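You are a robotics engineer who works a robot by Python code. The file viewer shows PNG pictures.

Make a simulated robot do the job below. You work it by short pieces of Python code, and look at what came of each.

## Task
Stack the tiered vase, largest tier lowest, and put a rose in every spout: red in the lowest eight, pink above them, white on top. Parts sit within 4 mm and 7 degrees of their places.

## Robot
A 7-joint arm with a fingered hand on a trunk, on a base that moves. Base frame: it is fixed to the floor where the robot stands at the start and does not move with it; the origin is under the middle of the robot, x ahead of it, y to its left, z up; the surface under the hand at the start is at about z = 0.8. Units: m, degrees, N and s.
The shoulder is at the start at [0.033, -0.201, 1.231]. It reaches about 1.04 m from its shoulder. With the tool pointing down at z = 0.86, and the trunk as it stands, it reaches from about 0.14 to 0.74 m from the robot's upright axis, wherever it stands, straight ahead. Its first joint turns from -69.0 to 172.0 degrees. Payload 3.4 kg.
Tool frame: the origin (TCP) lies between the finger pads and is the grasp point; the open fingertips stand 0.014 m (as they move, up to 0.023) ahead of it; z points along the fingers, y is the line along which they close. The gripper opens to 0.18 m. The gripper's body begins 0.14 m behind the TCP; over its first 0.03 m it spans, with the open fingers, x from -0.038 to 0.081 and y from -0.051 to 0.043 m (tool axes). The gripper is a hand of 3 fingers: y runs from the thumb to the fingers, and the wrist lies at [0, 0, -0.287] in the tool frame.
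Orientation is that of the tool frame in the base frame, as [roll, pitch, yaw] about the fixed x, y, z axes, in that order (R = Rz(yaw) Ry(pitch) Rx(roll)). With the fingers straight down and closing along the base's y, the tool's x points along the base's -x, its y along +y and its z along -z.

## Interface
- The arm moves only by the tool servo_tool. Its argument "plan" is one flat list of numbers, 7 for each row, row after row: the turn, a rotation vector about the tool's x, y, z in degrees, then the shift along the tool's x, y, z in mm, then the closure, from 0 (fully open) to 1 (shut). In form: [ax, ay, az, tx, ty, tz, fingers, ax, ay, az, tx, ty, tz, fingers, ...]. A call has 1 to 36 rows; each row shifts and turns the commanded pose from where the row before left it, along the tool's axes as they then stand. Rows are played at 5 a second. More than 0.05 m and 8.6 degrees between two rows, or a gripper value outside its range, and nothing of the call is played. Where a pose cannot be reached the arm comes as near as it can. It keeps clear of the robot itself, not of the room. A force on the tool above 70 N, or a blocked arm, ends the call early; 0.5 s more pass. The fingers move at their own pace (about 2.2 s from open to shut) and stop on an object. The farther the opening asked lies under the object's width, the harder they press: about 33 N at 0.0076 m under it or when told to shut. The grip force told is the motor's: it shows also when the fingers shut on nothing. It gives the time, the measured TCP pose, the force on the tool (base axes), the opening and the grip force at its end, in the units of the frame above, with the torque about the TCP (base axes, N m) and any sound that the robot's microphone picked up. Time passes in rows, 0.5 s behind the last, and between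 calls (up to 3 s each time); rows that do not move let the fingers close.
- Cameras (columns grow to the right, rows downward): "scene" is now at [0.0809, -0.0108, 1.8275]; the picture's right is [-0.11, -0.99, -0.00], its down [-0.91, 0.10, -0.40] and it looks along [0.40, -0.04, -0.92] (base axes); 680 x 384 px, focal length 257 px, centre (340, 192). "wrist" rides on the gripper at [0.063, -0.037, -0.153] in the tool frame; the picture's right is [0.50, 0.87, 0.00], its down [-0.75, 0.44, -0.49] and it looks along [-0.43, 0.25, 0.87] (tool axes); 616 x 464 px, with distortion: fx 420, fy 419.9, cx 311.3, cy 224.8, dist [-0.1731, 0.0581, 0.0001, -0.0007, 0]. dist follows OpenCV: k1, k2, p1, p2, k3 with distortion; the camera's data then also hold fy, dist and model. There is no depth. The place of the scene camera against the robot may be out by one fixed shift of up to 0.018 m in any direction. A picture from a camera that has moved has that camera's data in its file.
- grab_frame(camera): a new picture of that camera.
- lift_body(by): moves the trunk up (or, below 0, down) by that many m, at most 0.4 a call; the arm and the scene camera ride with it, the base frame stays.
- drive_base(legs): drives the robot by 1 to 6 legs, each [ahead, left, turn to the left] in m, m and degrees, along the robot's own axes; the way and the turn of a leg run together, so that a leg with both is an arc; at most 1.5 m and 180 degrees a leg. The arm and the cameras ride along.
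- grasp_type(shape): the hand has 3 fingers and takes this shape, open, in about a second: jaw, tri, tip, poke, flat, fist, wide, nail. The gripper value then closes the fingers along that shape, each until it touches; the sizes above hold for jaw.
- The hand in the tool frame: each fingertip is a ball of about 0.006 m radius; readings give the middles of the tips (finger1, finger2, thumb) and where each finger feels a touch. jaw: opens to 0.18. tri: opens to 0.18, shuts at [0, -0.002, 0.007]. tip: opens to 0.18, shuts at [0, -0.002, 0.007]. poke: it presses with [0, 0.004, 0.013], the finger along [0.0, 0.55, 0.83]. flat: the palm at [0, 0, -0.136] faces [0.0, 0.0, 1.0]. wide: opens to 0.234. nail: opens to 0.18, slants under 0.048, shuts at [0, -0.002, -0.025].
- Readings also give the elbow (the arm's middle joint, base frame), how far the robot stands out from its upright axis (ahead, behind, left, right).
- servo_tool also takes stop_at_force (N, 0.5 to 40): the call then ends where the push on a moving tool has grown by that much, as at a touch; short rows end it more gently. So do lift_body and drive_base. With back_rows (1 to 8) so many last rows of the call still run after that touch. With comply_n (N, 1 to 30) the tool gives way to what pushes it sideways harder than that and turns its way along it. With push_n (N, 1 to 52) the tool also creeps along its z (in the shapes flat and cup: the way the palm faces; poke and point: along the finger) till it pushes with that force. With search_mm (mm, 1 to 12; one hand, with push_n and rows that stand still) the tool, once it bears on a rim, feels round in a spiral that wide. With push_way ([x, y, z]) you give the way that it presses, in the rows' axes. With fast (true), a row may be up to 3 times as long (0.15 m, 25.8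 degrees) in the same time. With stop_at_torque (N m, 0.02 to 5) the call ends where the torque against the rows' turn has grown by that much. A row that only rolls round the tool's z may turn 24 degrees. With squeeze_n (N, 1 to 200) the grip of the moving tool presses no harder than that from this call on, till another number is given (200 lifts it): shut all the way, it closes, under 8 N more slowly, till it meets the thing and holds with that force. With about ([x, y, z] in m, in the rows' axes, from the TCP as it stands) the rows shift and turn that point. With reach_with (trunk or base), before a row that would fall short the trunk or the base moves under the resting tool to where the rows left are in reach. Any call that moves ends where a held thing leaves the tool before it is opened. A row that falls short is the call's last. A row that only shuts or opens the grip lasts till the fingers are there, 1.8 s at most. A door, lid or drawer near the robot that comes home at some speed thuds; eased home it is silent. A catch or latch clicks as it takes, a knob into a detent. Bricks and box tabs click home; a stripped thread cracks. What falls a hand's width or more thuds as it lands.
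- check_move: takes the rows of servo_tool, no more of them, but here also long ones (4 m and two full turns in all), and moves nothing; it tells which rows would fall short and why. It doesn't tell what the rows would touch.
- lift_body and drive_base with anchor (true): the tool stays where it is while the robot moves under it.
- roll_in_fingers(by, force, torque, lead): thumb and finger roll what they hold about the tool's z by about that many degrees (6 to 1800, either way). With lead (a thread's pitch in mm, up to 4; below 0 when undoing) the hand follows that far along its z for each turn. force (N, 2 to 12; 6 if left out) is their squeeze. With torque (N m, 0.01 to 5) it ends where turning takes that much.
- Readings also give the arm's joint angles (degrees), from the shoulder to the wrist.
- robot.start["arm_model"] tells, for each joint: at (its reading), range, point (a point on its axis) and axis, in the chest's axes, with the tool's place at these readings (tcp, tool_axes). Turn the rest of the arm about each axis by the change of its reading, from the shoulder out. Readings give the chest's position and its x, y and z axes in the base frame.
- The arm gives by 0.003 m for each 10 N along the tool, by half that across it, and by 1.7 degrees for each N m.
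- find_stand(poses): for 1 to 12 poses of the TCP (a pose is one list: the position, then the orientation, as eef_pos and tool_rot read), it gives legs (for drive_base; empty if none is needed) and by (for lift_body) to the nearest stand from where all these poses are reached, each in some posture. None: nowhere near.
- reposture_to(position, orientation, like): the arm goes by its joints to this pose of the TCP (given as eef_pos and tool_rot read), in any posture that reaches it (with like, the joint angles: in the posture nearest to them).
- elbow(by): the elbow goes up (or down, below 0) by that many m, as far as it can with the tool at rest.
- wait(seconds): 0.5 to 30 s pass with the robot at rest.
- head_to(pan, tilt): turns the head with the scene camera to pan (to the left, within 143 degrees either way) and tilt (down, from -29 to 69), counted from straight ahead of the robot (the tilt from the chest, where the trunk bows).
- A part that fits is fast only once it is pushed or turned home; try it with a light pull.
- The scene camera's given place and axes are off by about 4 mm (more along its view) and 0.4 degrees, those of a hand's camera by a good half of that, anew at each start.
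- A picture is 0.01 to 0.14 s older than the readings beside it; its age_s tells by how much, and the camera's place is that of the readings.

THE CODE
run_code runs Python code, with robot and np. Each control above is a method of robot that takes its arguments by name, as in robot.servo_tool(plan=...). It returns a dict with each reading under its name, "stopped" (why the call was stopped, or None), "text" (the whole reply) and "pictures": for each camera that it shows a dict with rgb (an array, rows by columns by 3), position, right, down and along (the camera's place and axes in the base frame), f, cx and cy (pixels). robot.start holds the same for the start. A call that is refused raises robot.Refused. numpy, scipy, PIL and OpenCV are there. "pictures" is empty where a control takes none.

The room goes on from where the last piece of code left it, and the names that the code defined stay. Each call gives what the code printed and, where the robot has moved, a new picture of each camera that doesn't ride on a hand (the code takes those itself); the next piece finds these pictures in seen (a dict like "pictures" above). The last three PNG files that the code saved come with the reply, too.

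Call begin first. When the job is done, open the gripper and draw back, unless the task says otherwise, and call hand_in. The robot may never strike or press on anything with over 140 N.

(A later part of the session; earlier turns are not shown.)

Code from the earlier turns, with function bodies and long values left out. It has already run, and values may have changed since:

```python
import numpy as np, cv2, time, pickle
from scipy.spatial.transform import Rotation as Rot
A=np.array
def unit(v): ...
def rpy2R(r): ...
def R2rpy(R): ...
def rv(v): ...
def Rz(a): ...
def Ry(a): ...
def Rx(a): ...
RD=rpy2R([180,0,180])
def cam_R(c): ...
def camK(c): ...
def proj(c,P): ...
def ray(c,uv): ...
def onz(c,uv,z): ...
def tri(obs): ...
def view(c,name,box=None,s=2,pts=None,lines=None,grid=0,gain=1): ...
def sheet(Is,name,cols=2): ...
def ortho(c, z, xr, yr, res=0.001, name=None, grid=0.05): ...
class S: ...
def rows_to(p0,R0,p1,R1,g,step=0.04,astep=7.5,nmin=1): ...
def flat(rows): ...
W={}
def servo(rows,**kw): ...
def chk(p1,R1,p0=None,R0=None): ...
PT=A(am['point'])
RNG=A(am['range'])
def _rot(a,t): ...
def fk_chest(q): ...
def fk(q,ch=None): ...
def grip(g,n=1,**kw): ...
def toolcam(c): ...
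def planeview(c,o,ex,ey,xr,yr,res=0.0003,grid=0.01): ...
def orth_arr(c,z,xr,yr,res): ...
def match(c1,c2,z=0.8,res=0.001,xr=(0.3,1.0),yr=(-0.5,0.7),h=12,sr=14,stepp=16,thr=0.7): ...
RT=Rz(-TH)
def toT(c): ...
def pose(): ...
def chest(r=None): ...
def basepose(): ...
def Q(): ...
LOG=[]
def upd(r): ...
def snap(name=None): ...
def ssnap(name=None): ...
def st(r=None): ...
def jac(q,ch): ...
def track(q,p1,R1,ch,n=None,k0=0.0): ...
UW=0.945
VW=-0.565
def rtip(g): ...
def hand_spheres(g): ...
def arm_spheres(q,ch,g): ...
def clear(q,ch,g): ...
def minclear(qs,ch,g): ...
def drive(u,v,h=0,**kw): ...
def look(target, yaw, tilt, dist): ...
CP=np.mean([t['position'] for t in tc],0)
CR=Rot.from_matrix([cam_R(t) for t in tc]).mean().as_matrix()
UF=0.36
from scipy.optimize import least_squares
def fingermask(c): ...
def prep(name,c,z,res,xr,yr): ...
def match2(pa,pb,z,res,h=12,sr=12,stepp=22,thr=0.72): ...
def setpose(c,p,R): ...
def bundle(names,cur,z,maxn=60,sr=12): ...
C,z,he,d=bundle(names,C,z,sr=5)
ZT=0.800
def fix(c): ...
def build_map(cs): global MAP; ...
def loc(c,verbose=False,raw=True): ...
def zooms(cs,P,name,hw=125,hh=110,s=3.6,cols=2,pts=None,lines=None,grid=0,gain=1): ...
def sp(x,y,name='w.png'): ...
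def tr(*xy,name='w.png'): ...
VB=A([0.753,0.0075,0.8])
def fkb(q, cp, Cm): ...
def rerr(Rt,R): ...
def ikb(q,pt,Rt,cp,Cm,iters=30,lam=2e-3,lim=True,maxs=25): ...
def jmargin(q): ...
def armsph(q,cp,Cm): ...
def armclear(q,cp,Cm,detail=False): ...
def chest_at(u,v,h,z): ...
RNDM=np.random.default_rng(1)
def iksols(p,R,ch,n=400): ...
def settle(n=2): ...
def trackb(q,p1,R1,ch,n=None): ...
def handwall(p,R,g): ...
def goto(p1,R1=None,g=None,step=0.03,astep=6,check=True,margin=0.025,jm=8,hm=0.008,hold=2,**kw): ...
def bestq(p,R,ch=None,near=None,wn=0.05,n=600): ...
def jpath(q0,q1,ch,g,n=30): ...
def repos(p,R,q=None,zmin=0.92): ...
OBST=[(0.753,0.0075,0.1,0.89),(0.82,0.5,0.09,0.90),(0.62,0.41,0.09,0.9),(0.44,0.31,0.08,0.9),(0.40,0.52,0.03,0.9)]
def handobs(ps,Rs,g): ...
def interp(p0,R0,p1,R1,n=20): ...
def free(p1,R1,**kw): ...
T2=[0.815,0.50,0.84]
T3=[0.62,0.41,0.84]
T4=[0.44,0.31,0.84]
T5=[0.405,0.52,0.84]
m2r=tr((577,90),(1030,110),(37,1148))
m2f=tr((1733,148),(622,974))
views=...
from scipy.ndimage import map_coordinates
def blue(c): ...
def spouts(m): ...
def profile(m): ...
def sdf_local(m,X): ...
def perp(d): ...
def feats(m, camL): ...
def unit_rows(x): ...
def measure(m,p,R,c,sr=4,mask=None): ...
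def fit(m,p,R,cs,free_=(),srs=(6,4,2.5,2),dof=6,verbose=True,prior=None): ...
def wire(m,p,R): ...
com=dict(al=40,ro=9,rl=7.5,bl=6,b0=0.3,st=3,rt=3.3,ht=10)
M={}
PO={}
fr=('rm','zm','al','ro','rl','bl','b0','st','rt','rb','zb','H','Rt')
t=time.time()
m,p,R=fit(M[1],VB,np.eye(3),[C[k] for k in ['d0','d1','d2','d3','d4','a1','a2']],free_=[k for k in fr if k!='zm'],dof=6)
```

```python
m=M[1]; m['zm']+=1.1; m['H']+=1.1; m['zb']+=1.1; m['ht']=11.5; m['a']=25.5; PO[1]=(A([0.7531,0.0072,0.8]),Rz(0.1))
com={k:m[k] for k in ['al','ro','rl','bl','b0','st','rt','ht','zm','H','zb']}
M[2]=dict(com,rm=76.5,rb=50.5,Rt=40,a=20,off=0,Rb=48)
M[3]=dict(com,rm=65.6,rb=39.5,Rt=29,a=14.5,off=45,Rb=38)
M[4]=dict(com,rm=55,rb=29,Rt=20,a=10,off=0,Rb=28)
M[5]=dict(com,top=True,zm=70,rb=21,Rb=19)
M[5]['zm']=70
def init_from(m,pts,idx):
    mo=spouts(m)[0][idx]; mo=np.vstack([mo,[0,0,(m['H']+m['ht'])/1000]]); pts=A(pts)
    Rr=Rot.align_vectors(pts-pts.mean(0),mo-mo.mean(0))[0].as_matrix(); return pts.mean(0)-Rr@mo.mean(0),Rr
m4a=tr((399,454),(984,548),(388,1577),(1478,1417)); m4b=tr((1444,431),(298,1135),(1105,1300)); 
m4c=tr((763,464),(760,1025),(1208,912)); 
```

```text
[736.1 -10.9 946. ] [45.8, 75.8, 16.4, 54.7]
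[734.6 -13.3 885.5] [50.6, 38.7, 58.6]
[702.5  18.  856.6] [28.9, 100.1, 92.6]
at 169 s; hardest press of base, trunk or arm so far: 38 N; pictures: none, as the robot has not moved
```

```python
zooms([C[k] for k in ['g0','g1','g2','b2']],T4,'w.png',hw=110,hh=100,s=4)
m4a=tr((399,454),(984,548),(388,1577),(1478,1417))
m4a=tr((399,454),(1444,431),(298,1135),(1105,1300)); m4b=tr((984,548),(388,1577),(1478,1417)); m4c=tr((763,464),(760,1025),(1208,912)); t4=tr((518,605),(1291,637),(592,1316),(1341,1165))
```

```text
[446.6 360.1 859.6] [42.3, 23.6, 21.5, 15.0]
[462.6 286.8 885.3] [0.4, 0.5, 0.1, 0.3]
[449.8 365.7 882.3] [1.3, 0.8, 0.5]
[387.  273.5 863.6] [0.1, 0.6, 0.5]
[416.1 320.  878.2] [0.6, 0.4, 1.3, 0.2]
at 169 s; hardest press of base, trunk or arm so far: 38 N; pictures: w.png
```

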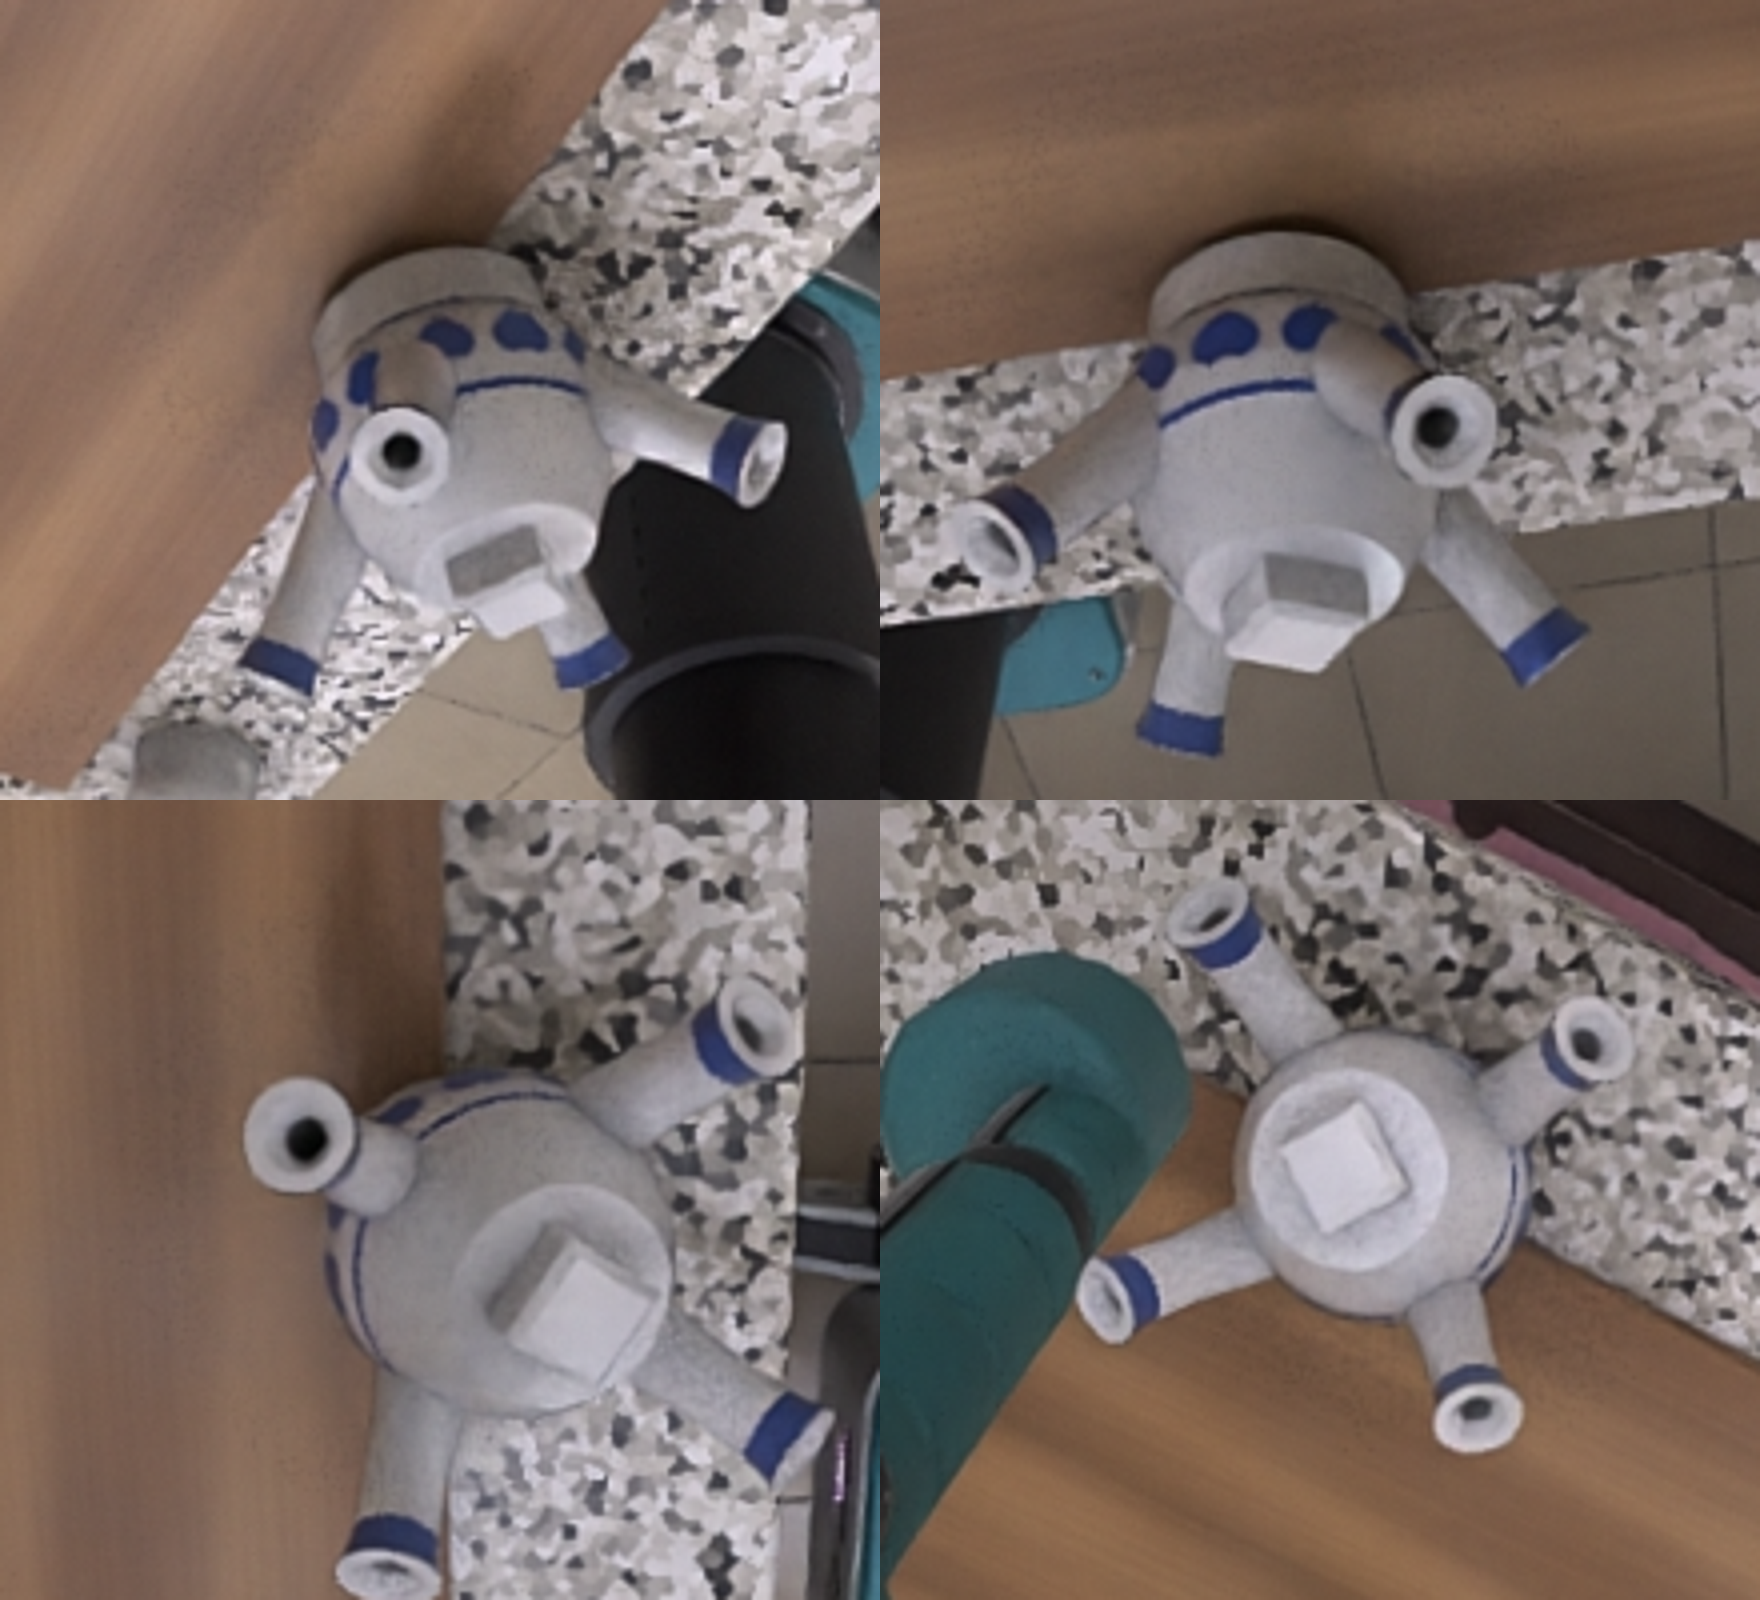

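```python
fr=('rm','al','rb','zb','H','Rt')
p,R=init_from(M[2],[m2f,m2r,A([0.806,0.4946,0.8817])],[2,3])
M[2],p,R=fit(M[2],p,R,[C[k] for k in ['e1','e2','e3','b1','b3']],free_=fr,srs=(8,5,3,2)); PO[2]=(p,R)
M[3],p,R=fit(M[3],[0.6193,0.413,0.807],np.eye(3),[C[k] for k in ['e5','e6','b1','b2','b3','b4']],free_=fr,srs=(8,5,3,2)); PO[3]=(p,R)
p,R=init_from(M[4],[m4a,m4b,m4c,t4],[0,1,3])
M[4],p,R=fit(M[4],p,R,[C[k] for k in ['g0','g1','g2','b2','c5']],free_=fr,srs=(8,5,3,2)); PO[4]=(p,R)
zooms([C[k] for k in ['g3','g4','g5','b2'] if k in C],T5,'w3.png',hw=70,hh=70,s=5)
m5=tr((351,504),(1049,496),(343,1092),(1073,1127),name='w3.png')
M[5]['zm']=m5[2]*1000-800
M[5],p,R=fit(M[5],[m5[0],m5[1],0.8],np.eye(3),[C[k] for k in ['g3','g4','g5','b2']],srs=(3,2),dof=4); PO[5]=(p,R)
Is=[]
for n,ks,hw in [(2,['e1','e3'],120),(3,['e5','e6'],120),(4,['g0','g1'],120)]:
    for k in ks:
        q=proj(C[k],PO[n][0]+[0,0,0.045])[0]; Is.append(view(C[k],None,box=(q[0]-hw,q[1]-100,q[0]+hw,q[1]+100),s=2.6,lines=wire(M[n],*PO[n])))
sheet([Is[i] for i in (0,2,4,1,3,5)],'w.png',cols=3)
zooms([C[k] for k in ['g3','g4','g5','b2'] if k in C],T5,'w3.png',hw=60,hh=70,s=3.8,cols=4,lines=wire(M[5],*PO[5]))
```

```text
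fit n [169, 143, 143, 149, 148] res 0.17 p [795.5 494.5 806.7] rpy [-0.9  8.4 -6.9] tilt 8.4 {'rm': 75.52, 'al': 40.67, 'rb': 49.67, 'zb': 41.33, 'H': 63.96, 'Rt': 38.94}
fit n [168, 190, 161, 157, 147, 183] res 0.19 p [619.5 413.  808.3] rpy [ 0.2 -0.2  0.8] tilt 0.3 {'rm': 65.35, 'al': 40.09, 'rb': 39.28, 'zb': 40.18, 'H': 63.55, 'Rt': 29.0}
fit n [156, 150, 149, 138, 159] res 0.2 p [437.6 319.5 807.5] rpy [  9.7 -12.9 -36.5] tilt 16.1 {'rm': 56.4, 'al': 40.16, 'rb': 30.74, 'zb': 41.12, 'H': 63.76, 'Rt': 20.0}
[405.9 520.4 872.8] [0.3, 0.0, 0.6, 0.4]
fit n [13, 11, 12, 12] res 0.13 p [406.1 520.7 800. ] rpy [ -0.    0.  -12.4] tilt 0.0 {}
at 169 s; hardest press of base, trunk or arm so far: 38 N; pictures: w.png, w3.png
```

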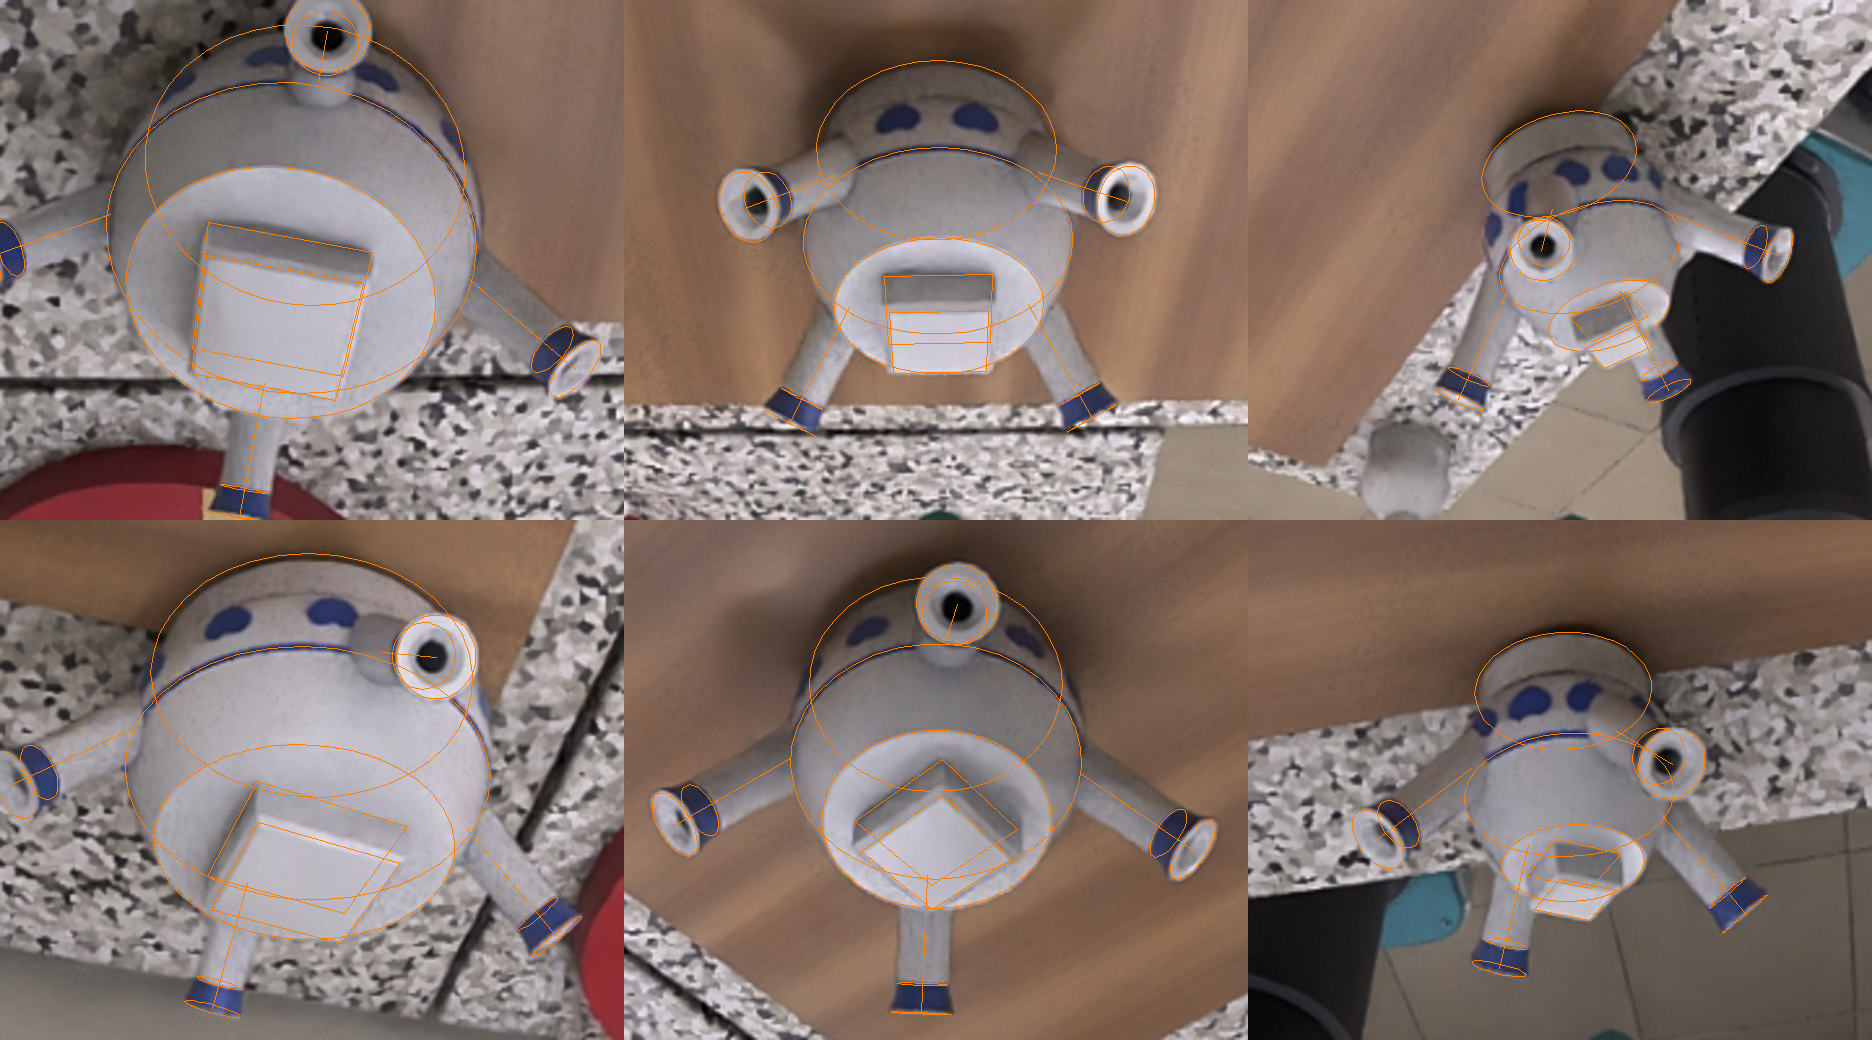

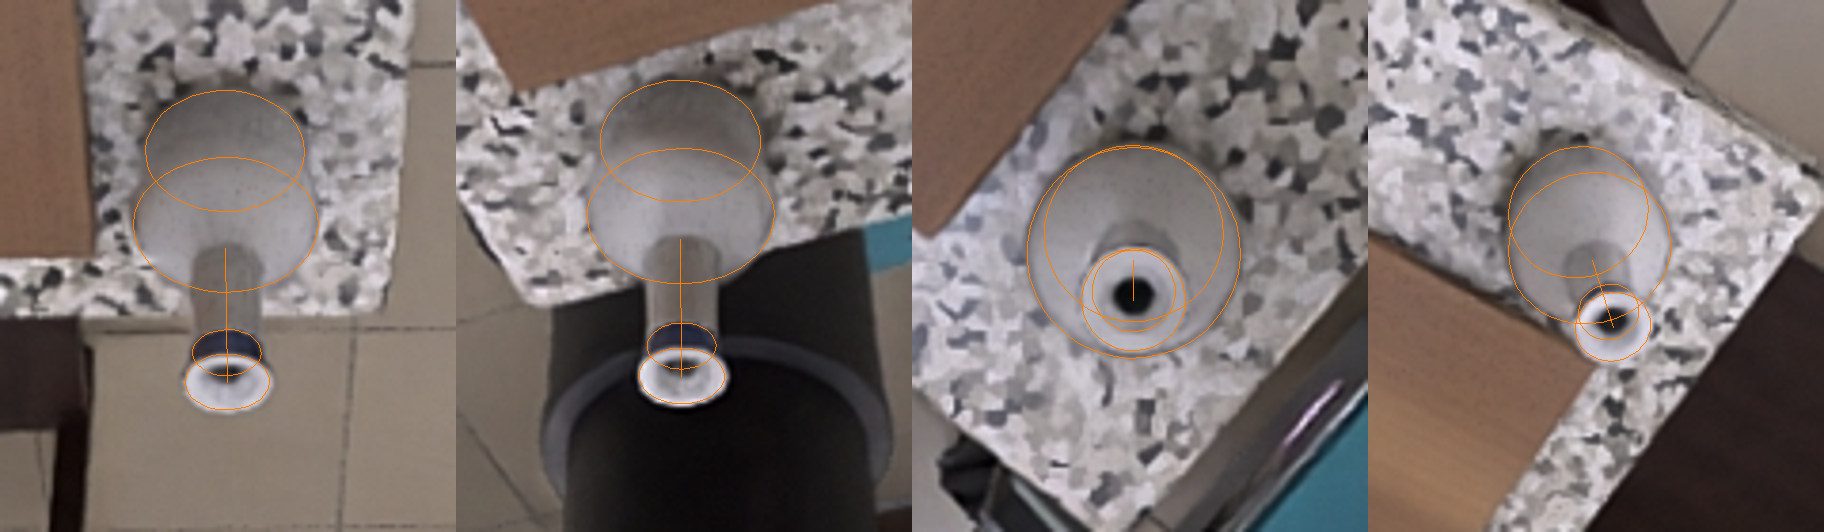

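```python
M[2]['a']=19.5; M[2]['Rb']=47; M[4]['Rb']=29
for k in M: M[k]['al']=40.0; M[k]['ht']=12
TC=fix(setpose(W['a1'],CP,CR))   # wrist camera in the tool frame
tcs=[toolcam(W[k]) for k in W if 'tp' in W[k] and k[0] in 'abcegw']
CP=np.median([t['position'] for t in tcs],0); CR=Rot.from_matrix([cam_R(t) for t in tcs]).mean().as_matrix(); CA=CR[:,2]
TC=fix(setpose(W['a1'],CP,CR)); print(CP,TC['position'],np.std([t['position'] for t in tcs],0),len(tcs))
def tcam(c):
    d={k:v for k,v in TC.items() if k not in('blue','gray','fm')}; d['rgb']=c['rgb']; return d
Is=[]
for k in ['a1','f_jaw_0.8','f_jaw_1.0']:
    c=tcam(W[k]); tips=A(W[k]['tips'])
    for j in range(3):
        q=proj(c,tips[j]+A([0,0,-0.012]))[0]; Is.append(view(c,None,box=(q[0]-70,q[1]-55,q[0]+70,q[1]+65),s=4.2,pts=tips,gain=1.5))
sheet(Is,'w.png',cols=3)
```

```text
[ 0.0629 -0.037  -0.1524] [ 0.0615 -0.0384 -0.153 ] [0.001  0.0011 0.0009] 26
at 169 s; hardest press of base, trunk or arm so far: 38 N; pictures: w.png
```

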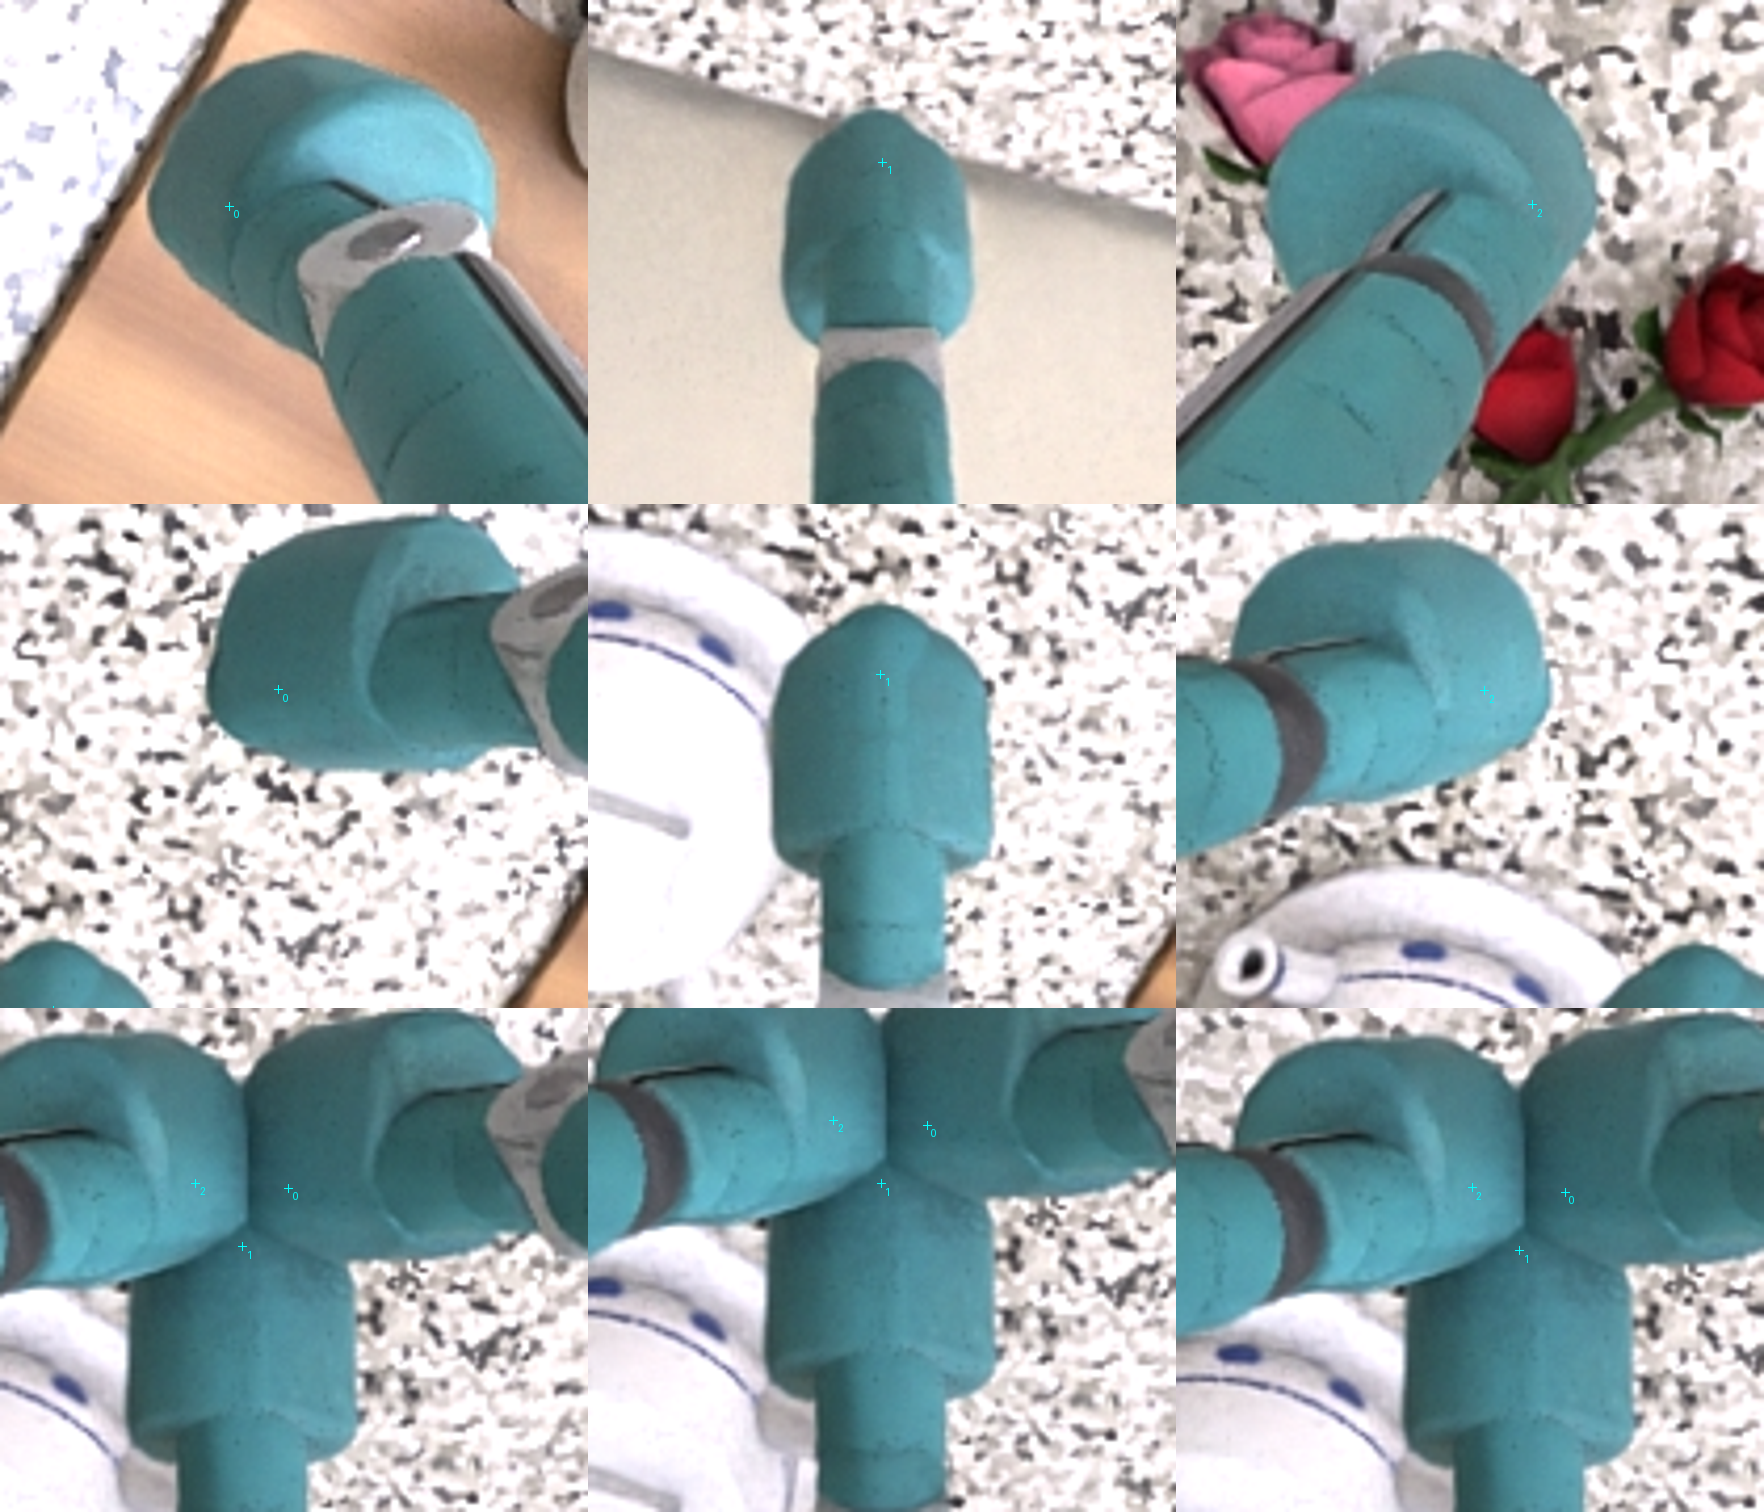

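```python
seen_=set()
for r in LOG:
    key=tuple(np.round(r['joint angles'],0))
    if key in seen_ or 'chest axes' not in r: continue
    seen_.add(key)
    Cm=A(r['chest axes']).T; cp=A(r['chest position']); x,y,h=r['robot x, y, heading']
    Cs,rr=armsph(A(r['joint angles'])[None],cp,Cm); L=(Cs[0]-[x,y,0])@Rz(h)
    hc,hr=hand_spheres(0); Hh=((hc@rpy2R(r['tool_rot']).T+r['eef_pos'])-[x,y,0])@Rz(h)
    print(r['stands out'],'ahead arm %.3f(%d) hand %.3f(%d) | right arm %.3f(%d) hand %.3f'%((L[:,0]+rr).max(),(L[:,0]+rr).argmax(),(Hh[:,0]+hr).max(),(Hh[:,0]+hr).argmax(),(-L[:,1]+rr).max(),(-L[:,1]+rr).argmax(),(-Hh[:,1]+hr).max()), np.round(r['chest position'][2],3))
```

```text
[0.608, 0.273, 0.267, 0.35] ahead arm 0.615(3) hand 0.600(13) | right arm 0.361(1) hand 0.055 1.231
[0.588, 0.278, 0.267, 0.439] ahead arm 0.589(3) hand 0.574(13) | right arm 0.453(1) hand 0.147 1.233
[0.449, 0.278, 0.267, 0.439] ahead arm 0.463(3) hand 0.441(13) | right arm 0.459(1) hand 0.136 1.23
[0.697, 0.278, 0.267, 0.4] ahead arm 0.705(3) hand 0.703(13) | right arm 0.412(1) hand 0.153 1.23
[0.576, 0.28, 0.267, 0.572] ahead arm 0.585(3) hand 0.581(13) | right arm 0.586(1) hand 0.323 1.231
[0.605, 0.28, 0.267, 0.598] ahead arm 0.619(3) hand 0.574(39) | right arm 0.613(1) hand 0.470 1.231
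[0.651, 0.28, 0.267, 0.606] ahead arm 0.618(3) hand 0.659(25) | right arm 0.623(1) hand 0.493 1.231
[0.671, 0.28, 0.267, 0.606] ahead arm 0.589(3) hand 0.674(25) | right arm 0.621(1) hand 0.447 1.231
[0.589, 0.281, 0.267, 0.658] ahead arm 0.474(3) hand 0.590(1) | right arm 0.678(1) hand 0.392 1.231
[0.631, 0.28, 0.267, 0.623] ahead arm 0.574(3) hand 0.640(1) | right arm 0.640(1) hand 0.353 1.235
[0.594, 0.279, 0.267, 0.594] ahead arm 0.599(3) hand 0.566(1) | right arm 0.609(1) hand 0.298 1.231
[0.578, 0.279, 0.267, 0.567] ahead arm 0.585(3) hand 0.582(1) | right arm 0.579(1) hand 0.270 1.23
[0.582, 0.279, 0.267, 0.567] ahead arm 0.584(3) hand 0.594(25) | right arm 0.579(1) hand 0.308 1.233
[0.582, 0.279, 0.263, 0.571] ahead arm 0.585(3) hand 0.593(25) | right arm 0.580(1) hand 0.302 1.234
[0.761, 0.276, 0.264, 0.506] ahead arm 0.737(3) hand 0.768(25) | right arm 0.511(1) hand 0.475 1.227
[0.777, 0.278, 0.263, 0.542] ahead arm 0.792(2) hand 0.769(39) | right arm 0.480(1) hand 0.542 1.225
[0.682, 0.277, 0.264, 0.6] ahead arm 0.649(3) hand 0.690(13) | right arm 0.614(1) hand 0.482 1.228
[0.645, 0.276, 0.264, 0.57] ahead arm 0.546(3) hand 0.645(13) | right arm 0.574(1) hand 0.393 1.228
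[0.632, 0.277, 0.264, 0.644] ahead arm 0.488(10) hand 0.632(13) | right arm 0.661(1) hand 0.552 1.226
[0.592, 0.277, 0.264, 0.654] ahead arm 0.461(3) hand 0.591(13) | right arm 0.668(1) hand 0.490 1.225
[0.619, 0.275, 0.264, 0.482] ahead arm 0.623(3) hand 0.614(25) | right arm 0.489(1) hand 0.200 1.226
[0.827, 0.284, 0.258, 0.423] ahead arm 0.807(3) hand 0.837(25) | right arm 0.440(1) hand 0.323 1.223
[0.78, 0.284, 0.258, 0.405] ahead arm 0.792(3) hand 0.781(13) | right arm 0.415(1) hand 0.275 1.219
[0.738, 0.285, 0.258, 0.492] ahead arm 0.691(3) hand 0.748(13) | right arm 0.498(1) hand 0.259 1.222
[0.631, 0.286, 0.258, 0.621] ahead arm 0.615(3) hand 0.642(25) | right arm 0.642(1) hand 0.474 1.233
[0.702, 0.285, 0.258, 0.542] ahead arm 0.712(3) hand 0.715(25) | right arm 0.557(1) hand 0.381 1.235
[0.623, 0.286, 0.258, 0.601] ahead arm 0.615(3) hand 0.635(25) | right arm 0.614(1) hand 0.391 1.235
[0.53, 0.287, 0.258, 0.651] ahead arm 0.535(3) hand 0.544(25) | right arm 0.678(1) hand 0.558 1.238
[0.568, 0.286, 0.258, 0.631] ahead arm 0.576(3) hand 0.573(38) | right arm 0.647(1) hand 0.439 1.23
[0.458, 0.286, 0.258, 0.652] ahead arm 0.467(3) hand 0.460(25) | right arm 0.670(1) hand 0.424 1.234
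[0.423, 0.287, 0.258, 0.663] ahead arm 0.430(3) hand 0.427(25) | right arm 0.683(1) hand 0.382 1.234
[0.629, 0.285, 0.258, 0.542] ahead arm 0.632(3) hand 0.594(38) | right arm 0.554(1) hand 0.260 1.248
[0.449, 0.285, 0.258, 0.456] ahead arm 0.439(1) hand 0.450(25) | right arm 0.473(1) hand 0.231 1.236
at 169 s; hardest press of base, trunk or arm so far: 38 N; pictures: none, as the robot has not moved
```

```python
def umax(h):
    h=np.radians(h); return 0.372-0.107-0.17*(np.abs(np.cos(h))+np.abs(np.sin(h)))
def vmin(h):
    h=np.radians(h); return VW+0.02+0.107+0.17*(np.abs(np.cos(h))+np.abs(np.sin(h)))
def chests(B):
    Rh=Rot.from_euler('z',B[:,2:3],degrees=True).as_matrix()
    return np.c_[B[:,0],B[:,1],B[:,3]]+Rh@A([0.016,-0.003,0]),Rh@Ry(2.8)
def dense(wps,dp=0.03,da=8):
    out=[wps[0]]
    for (p0,R0),(p1,R1) in zip(wps[:-1],wps[1:]):
        n=int(max(1,np.ceil(np.linalg.norm(A(p1)-p0)/dp),np.ceil(np.degrees(Rot.from_matrix(R1@R0.T).magnitude())/da)))
        ps,Rs=interp(A(p0,float),R0,A(p1,float),R1,n+1); out+=list(zip(ps[1:],Rs[1:]))
    return out
def curstand(): return np.r_[basepose(),chest()[0][2]]
def evalpath(B,q,wps,cp=None,Cm=None):
    if cp is None: cp,Cm=chests(B)
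    D=dense(wps); q0=None; jm=np.full(len(q),99.); cl=np.full(len(q),9.); ok=np.ones(len(q),bool); jump=np.zeros(len(q))
    for i,(p,R) in enumerate(D):
        qn,e=ikb(q,A(p,float),R,cp,Cm,iters=3,lim=False)
        if i: jump=np.maximum(jump,np.abs(qn-q).max(1))
        q=qn; ok&=e<1e-3
        if i==0: q0=q.copy()
        jm=np.minimum(jm,jmargin(q)); cl=np.minimum(cl,armclear(q,cp,Cm))
    return q0,q,np.where(ok,jm,-99),cl,jump
def plan_stand(wps,hs=(0,90),n=5000,stay=False,vr=(-0.3,0.9),zr=(1.0,1.42),near=None,wq=0.02,top=3,verbose=True,ur=0.12,wmove=1.0,keepz=False):
    cur=curstand(); rg=RNDM
    if stay:
        B=np.tile(cur,(n//4,1))
        if not keepz: B[len(B)//2:,3]=rg.uniform(*zr,len(B)-len(B)//2)
    else:
        h=rg.choice(A(hs,float),n); v=np.maximum(rg.uniform(*vr,n),vmin(h)); u=umax(h)-np.where(rg.random(n)<0.7,0,rg.uniform(0,ur,n))
        B=np.c_[u,v,h,np.where(rg.random(n)<(1 if keepz else 0.3),cur[3],rg.uniform(*zr,n))]
        if min(abs(cur[2]-A(hs)))<3: B[:n//8]=cur
    cp,Cm=chests(B); p,R=wps[0]
    ok=np.ones(len(B),bool)
    for pp,RR in wps:
        d=np.linalg.norm((A(pp)-0.287*RR[:,2])-(cp+Cm@PT[1]),axis=1); ok&=(d<0.745)&(d>0.27)
    B=B[ok];cp=cp[ok];Cm=Cm[ok]
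    if not len(B): return None
    q=rg.uniform(RNG[:,0]+20,RNG[:,1]-20,(len(B),7))
    if near is not None: k=rg.random(len(B))<0.4; q[k]=near+rg.normal(0,15,(k.sum(),7))
    q,e=ikb(q,A(p,float),R,cp,Cm,iters=24); ok=(e<1e-3)&(jmargin(q)>8)&(armclear(q,cp,Cm)>0.01)
    B=B[ok];q=q[ok]
    if not len(B): return None
    q0,q1,jm,cl,jump=evalpath(B,q,wps)
    sc=np.minimum(jm,32)+400*np.minimum(cl,0.06)-np.maximum(jump-14,0)-50*(cl<0.02)
    mv=np.hypot(B[:,0]-cur[0],B[:,1]-cur[1]); sc-=wmove*(2*(mv>0.005)+3*mv+np.abs(B[:,2]-cur[2])*0.05+1.5*(np.abs(B[:,3]-cur[3])>0.005)+3*np.abs(B[:,3]-cur[3]))
    if near is not None: sc-=wq*np.abs(q0-near).sum(1)
    o=np.argsort(-sc)
    if verbose:
        for i in o[:top]: print('B',B[i].round(3),'q0',q0[i].round(0),'q1',q1[i].round(0),'jm %.0f cl %.3f jump %.0f sc %.1f'%(jm[i],cl[i],jump[i],sc[i]))
    i=o[0]; return dict(B=B[i],q=q0[i],q1=q1[i],jm=jm[i],cl=cl[i],sc=sc[i])
def tier_grip(n,k,zc):
    # tool pose in the tier frame: thumb in a gap; zc = height of the tip balls (mm)
    az=M[n]['off']+45+90*k      # direction of the thumb
    Rl=Rz(az+90)@RD
    return A([0,0,(zc+7)/1000]),Rl
t=time.time()
for k in range(4):
    pl,Rl=tier_grip(2,k,55); p,R=PO[2]; pg=p+R@pl; Rg=R@Rl
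    print(k,pg,R2rpy(Rg).round(1),handwall(pg[None],Rg[None],0.45))
    plan_stand([(pg+[-0.03,0,0.08],Rg),(pg,Rg),(pg+[-0.02,0,0.06],Rg)],hs=(0,60,90),top=2)
print(time.time()-t)
```

```text
0 [0.8046 0.4944 0.868 ] [173.4   5.3 -52.1] (np.float64(0.020193321190215798), np.float64(0.8477388379912393))
B [ 0.033  0.747 60.     1.236] q0 [ 107.   39.   93.   89.   70.   82. -103.] q1 [ 106.   41.   96.   86.   71.   81. -102.] jm 33 cl 0.033 jump 4 sc 39.9
B [ 0.033  0.825 60.     1.236] q0 [ 121.   50.   91.   80.   59.   75. -102.] q1 [ 119.   52.   94.   78.   59.   74. -100.] jm 40 cl 0.033 jump 5 sc 39.7
1 [0.8046 0.4944 0.868 ] [-174.7    6.6   38.5] (np.float64(0.04563723382253927), np.float64(0.8460410726915911))
B [0.085 0.621 0.    1.236] q0 [ 105.   16. -115.   61.  117.  -84.   91.] q1 [ 102.   14. -115.   57.  116.  -84.   89.] jm 31 cl 0.033 jump 8 sc 44.3
B [0.085 0.621 0.    1.236] q0 [ 104.   16. -114.   61.  116.  -85.   92.] q1 [ 102.   14. -114.   57.  115.  -84.   89.] jm 30 cl 0.033 jump 8 sc 43.7
2 [0.8046 0.4944 0.868 ] [-173.4   -5.3  127.9] (np.float64(0.05028031222390762), np.float64(0.8465031192283885))
B [0.085 0.621 0.    1.236] q0 [ 104.   16. -114.   61.  116.  -85.    2.] q1 [ 102.   14. -114.   57.  115.  -84.   -1.] jm 30 cl 0.033 jump 8 sc 43.7
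B [0.085 0.621 0.    1.236] q0 [ 106.   15. -117.   61.  118.  -83.    1.] q1 [ 103.   13. -117.   57.  118.  -83.   -1.] jm 30 cl 0.033 jump 8 sc 43.5
3 [0.8046 0.4944 0.868 ] [ 174.7   -6.6 -141.5] (np.float64(0.05364016075939608), np.float64(0.8490012602229263))
B [0.085 0.621 0.    1.236] q0 [ 104.   16. -113.   61.  116.  -85.  -88.] q1 [ 102.   14. -114.   57.  115.  -84.  -90.] jm 30 cl 0.033 jump 8 sc 43.7
B [0.085 0.621 0.    1.236] q0 [ 106.   15. -117.   61.  118.  -83.  -89.] q1 [ 103.   14. -117.   57.  118.  -83.  -91.] jm 30 cl 0.033 jump 8 sc 43.6
4.483466386795044
at 169 s; hardest press of base, trunk or arm so far: 38 N; pictures: none, as the robot has not moved
```

```python
TCR=cam_R(TC); TCP_=TC['position']
def tpose(c):
    R=cam_R(c)@TCR.T; return c['position']-R@TCP_,R
def look_now(name=None,verbose=True):
    c=loc(snap(name),verbose)
    if name: C[name]=c
    S.c=c
    if c['nloc']<25:
        p1,R1=tpose(c); p2,R2=pose(); p=(p1+p2)/2; R=Rot.from_matrix([R1,R1,R2]).mean().as_matrix()
        c=setpose(c,p+R@TCP_,R@TCR); S.c=c
        if name: C[name]=c
    return c
def rel(p0,R0,p1,R1,g=None,step=0.02,astep=4,hold=2,nmin=1,**kw):
    g=S.g if g is None else g
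    return servo(rows_to(p0,R0,A(p1,float),R1,g,step,astep,nmin)+[[0,0,0,0,0,0,g]]*hold,**kw)
def perr(p,R,p1,R1): return ((p-p1)*1000).round(1),np.degrees(Rot.from_matrix(R@R1.T).as_rotvec()).round(2)
def fine(p1,R1,tol=0.0006,atol=0.3,n=3,verbose=True):
    for i in range(n+1):
        c=look_now(verbose=False); p,R=tpose(c); e,a=perr(p,R,p1,R1)
        if verbose: print(' fine',e,a,'nloc',c['nloc'])
        if (np.linalg.norm(e)<tol*1000 and np.linalg.norm(a)<atol) or i==n: break
        assert np.linalg.norm(e)<15
        rel(p,R,p1,R1)
    return c
def gof(r): return float(np.clip((0.096-r)/0.090,0,1))
r=goto([0.56,0.48,1.08],Rz(0)@Rz(90)@RD); st()
pl,Rl=tier_grip(2,2,55); p,R=PO[2]; pg=p+R@pl; Rg=R@Rl
ph=A([0.62,0.48,1.10]); 
q=ikb(A([[104.,16,-114,61,116,-85,2]]),ph,Rg,*chest())[0][0]; print(q)
ac,hw,hz,ps,Rs=jpath(Q(),q,chest(),S.g); print(ac,hw,hz); print(ps[::4], Rs[::4,:,2])
```

```text
t 171.2 p [0.5598 0.4812 1.0775] rpy [180.    0.1 -89.9] F [ 0.5 -0.3 -0.4] w 0.1789 gf 0.0 J [118.4, 44.5, -105.2, 102.4, -71.5, 89.7, 55.3] elb [0.382 0.17  1.357] base [0.085 0.621 0.   ] 
[ 126.1859   34.4183 -112.1263  100.0828  124.0657  -88.6677   20.208 ]
0.1049104049050357 0.0011202684314932715 1.0667040206638811
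[[0.5566 0.4835 1.0808]
 [0.5329 0.65   1.1641]
 [0.5733 0.7494 1.3055]
 [0.6847 0.7578 1.415 ]
 [0.8118 0.6952 1.4208]
 [0.873  0.6071 1.3206]
 [0.8178 0.5339 1.184 ]
 [0.665  0.4884 1.1037]] [[ 0.0018 -0.0005 -1.    ]
 [-0.0995  0.5589 -0.8233]
 [-0.0128  0.9056 -0.424 ]
 [ 0.2964  0.95   -0.0987]
 [ 0.6526  0.7524 -0.0891]
 [ 0.7898  0.4619 -0.4036]
 [ 0.5488  0.2104 -0.809 ]
 [ 0.006   0.0375 -0.9993]]
at 171 s; hardest press of base, trunk or arm so far: 38 N; pictures: scene
```

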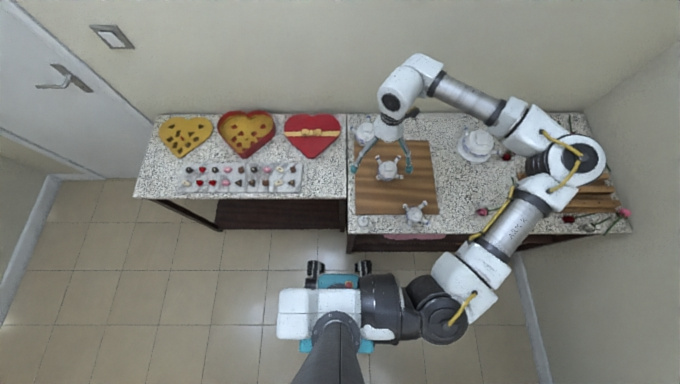

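```python
HELD=None  # (points in the tool frame, radii)
def pathclear(qs,ch,g):
    ps,Rs,_,_=fkb(qs,*ch); hc,hr=hand_spheres(g)
    if HELD is not None: hc=np.vstack([hc,HELD[0]]); hr=np.r_[hr,HELD[1]]
    Cs=np.einsum('nij,kj->nki',Rs,hc)+ps[:,None]
    d=[(UW-Cs[...,0]-hr).min(1),(Cs[...,1]-hr-VW).min(1),(np.hypot(np.maximum(UF-Cs[...,0],0),np.maximum(Cs[...,2]-ZT-0.045,0))-hr).min(1)]
    for (u,v,rr,zt) in OBST: d.append((np.hypot(np.maximum(np.hypot(Cs[...,0]-u,Cs[...,1]-v)-rr,0),np.maximum(Cs[...,2]-zt,0))-hr).min(1))
    L=(Cs-ch[0])@ch[1]; d.append((np.hypot(np.hypot(L[...,0],L[...,1]),np.maximum(L[...,2]-0.7,0))-0.16-hr).min(1))
    As,ar=armsph(qs,*ch); k=[0,4,5,6]
    d.append((np.linalg.norm(Cs[:,::3,None]-As[:,None,k],axis=-1)-hr[None,::3,None]-ar[k]).min((1,2)))
    return np.minimum(np.min(d,0),armclear(qs,*ch))
def lin(q0,q1,st_=6):
    n=int(max(2,np.abs(q1-q0).max()/st_+1)); return q0+(q1-q0)*np.linspace(0,1,n)[:,None]
def jplan(q0,q1,ch=None,g=None,want=0.07,tries=150):
    ch=ch or chest(); g=S.g if g is None else g
    ends=pathclear(A([q0,q1]),ch,g); want=min(want,ends.min()-0.002)
    def cl(path): return min(pathclear(lin(a,b),ch,g).min() for a,b in zip(path[:-1],path[1:]))
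    best=([q0,q1],cl([q0,q1]))
    if best[1]>=want: return best
    cands=[]
    for i in range(tries):
        sg=8+35*i/tries; dv=RNDM.normal(0,sg,7)*A([1,1,1,1,.6,1,.6])
        if i%2: path=[q0,np.clip(q0+(q1-q0)*RNDM.uniform(0.3,0.7)+dv,RNG[:,0]+12,RNG[:,1]-12),q1]
        else: path=[q0]+[np.clip(q0+(q1-q0)*f+dv,RNG[:,0]+12,RNG[:,1]-12) for f in (0.15,0.85)]+[q1]
        c_=cl(path); ln=sum(np.abs(b-a).max() for a,b in zip(path[:-1],path[1:]))
        cands.append((min(c_,want)*1000-ln*0.03-(len(path)==4)*1.5,path,c_))
    _,path,c_=max(cands,key=lambda x:x[0])
    return (path,c_) if c_>best[1] else best
def jstep(q):
    ch=chest(); p,R,_,_=fk(q,ch)
    r=upd(robot.reposture_to(position=[float(x) for x in RT.T@p],orientation=[float(x) for x in R2rpy(RT.T@R)],like=[float(x) for x in q]))
    if r['stopped']: print('STOP',r['stopped']); return False
    if np.abs(Q()-q).max()>10: print('posture differs',Q(),q.round(0)); return False
    return True
def jmove(q1,need=0.035,**kw):
    ch=chest(); path,c_=jplan(Q(),A(q1,float),**kw)
    if c_<need: print('NOT MOVED (jmove)',round(c_,3)); return False
    for a,b in zip(path[:-1],path[1:]):
        for n in range(1,9):
            ok=True; qs=[a+(b-a)*i/n for i in range(n+1)]
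            for x,y in zip(qs[:-1],qs[1:]):
                ps=fkb(lin(x,y,3),*ch)[0]; l=ps[0]+(ps[-1]-ps[0])*np.linspace(0,1,len(ps))[:,None]
                if np.linalg.norm(ps-l,axis=1).max()>0.10 or ps[:,2].min()<min(ps[0,2],ps[-1,2])-0.02 or np.abs(x-y).max()>150: ok=False
            if ok: break
        for q in qs[1:]:
            if not jstep(q): return False
    return True
path,c_=jplan(Q(),q); print(A(path).round(0),c_)
ok=jmove(q); st()
```

```text
[[ 118.   44. -105.  102.  -72.   90.   55.]
 [ 118.   71.  -89.  132.   60.  -34.   20.]
 [ 126.   34. -112.  100.  124.  -89.   20.]] 0.1049104049050357
t 180.1 p [0.6193 0.4779 1.1031] rpy [-173.5   -5.3  128. ] F [ 0.1  0.2 -0.8] w 0.1789 gf 0.0 J [123.6, 35.8, -107.9, 101.1, 122.0, -91.0, 22.1] elb [0.401 0.221 1.403] base [0.085 0.621 0.   ]
at 180 s; hardest press of base, trunk or arm so far: 38 N; pictures: scene
```

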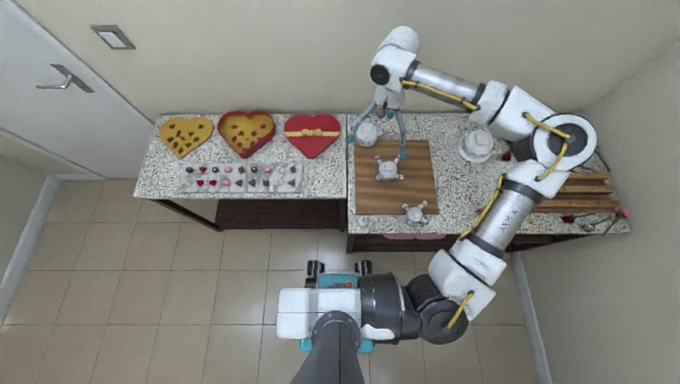

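```python
g_open=gof(0.056)
ax=-Rg[:,2]
r=goto(pg+ax*0.04+[-0.05,0,0.04],Rg,g=g_open); st()
r=goto(pg+ax*0.04,Rg,margin=0.018); st()
c=fine(pg+ax*0.04,Rg)
_,p,R=fit(M[2],*PO[2],[c],srs=(3,2))
print(S.r['fingertips'],S.r['stands out'])
tips=A(S.r['fingertips'])
view(c,'w.png',s=2,lines=wire(M[2],*PO[2]),pts=tips@Rg.T+pg)
```

```text
t 182.7 p [0.7588 0.493  0.9457] rpy [-173.5   -5.3  128. ] F [0.5 0.  0. ] w 0.1006 gf 0.1 J [107.0, 19.9, -112.1, 69.1, 114.6, -85.0, 5.8] elb [0.482 0.317 1.3  ] base [0.085 0.621 0.   ] 
t 185.0 p [0.8123 0.4935 0.908 ] rpy [-173.2   -5.   127.5] F [ 0.4  0.1 -0.5] w 0.1006 gf 0.1 J [97.2, 8.3, -110.1, 42.4, 111.7, -87.7, -6.4] elb [0.5   0.396 1.249] base [0.085 0.621 0.   ] 
 fine [ 1.6 -1.9  0.6] [-0.3  -0.04 -0.3 ] nloc 161
 fine [ 0.2  0.3 -0. ] [0.21 0.04 0.14] nloc 153
fit n [122] res 0.21 p [795.6 494.6 806.3] rpy [-0.5  8.6 -6.8] tilt 8.7 {}
[[0.0488, 0.0283, 0.0064], [-0.0485, 0.0279, 0.0064], [-0.0001, -0.0569, 0.0075]] [0.826, 0.283, 0.258, 0.317]
at 186 s; hardest press of base, trunk or arm so far: 38 N; pictures: scene, w.png
```

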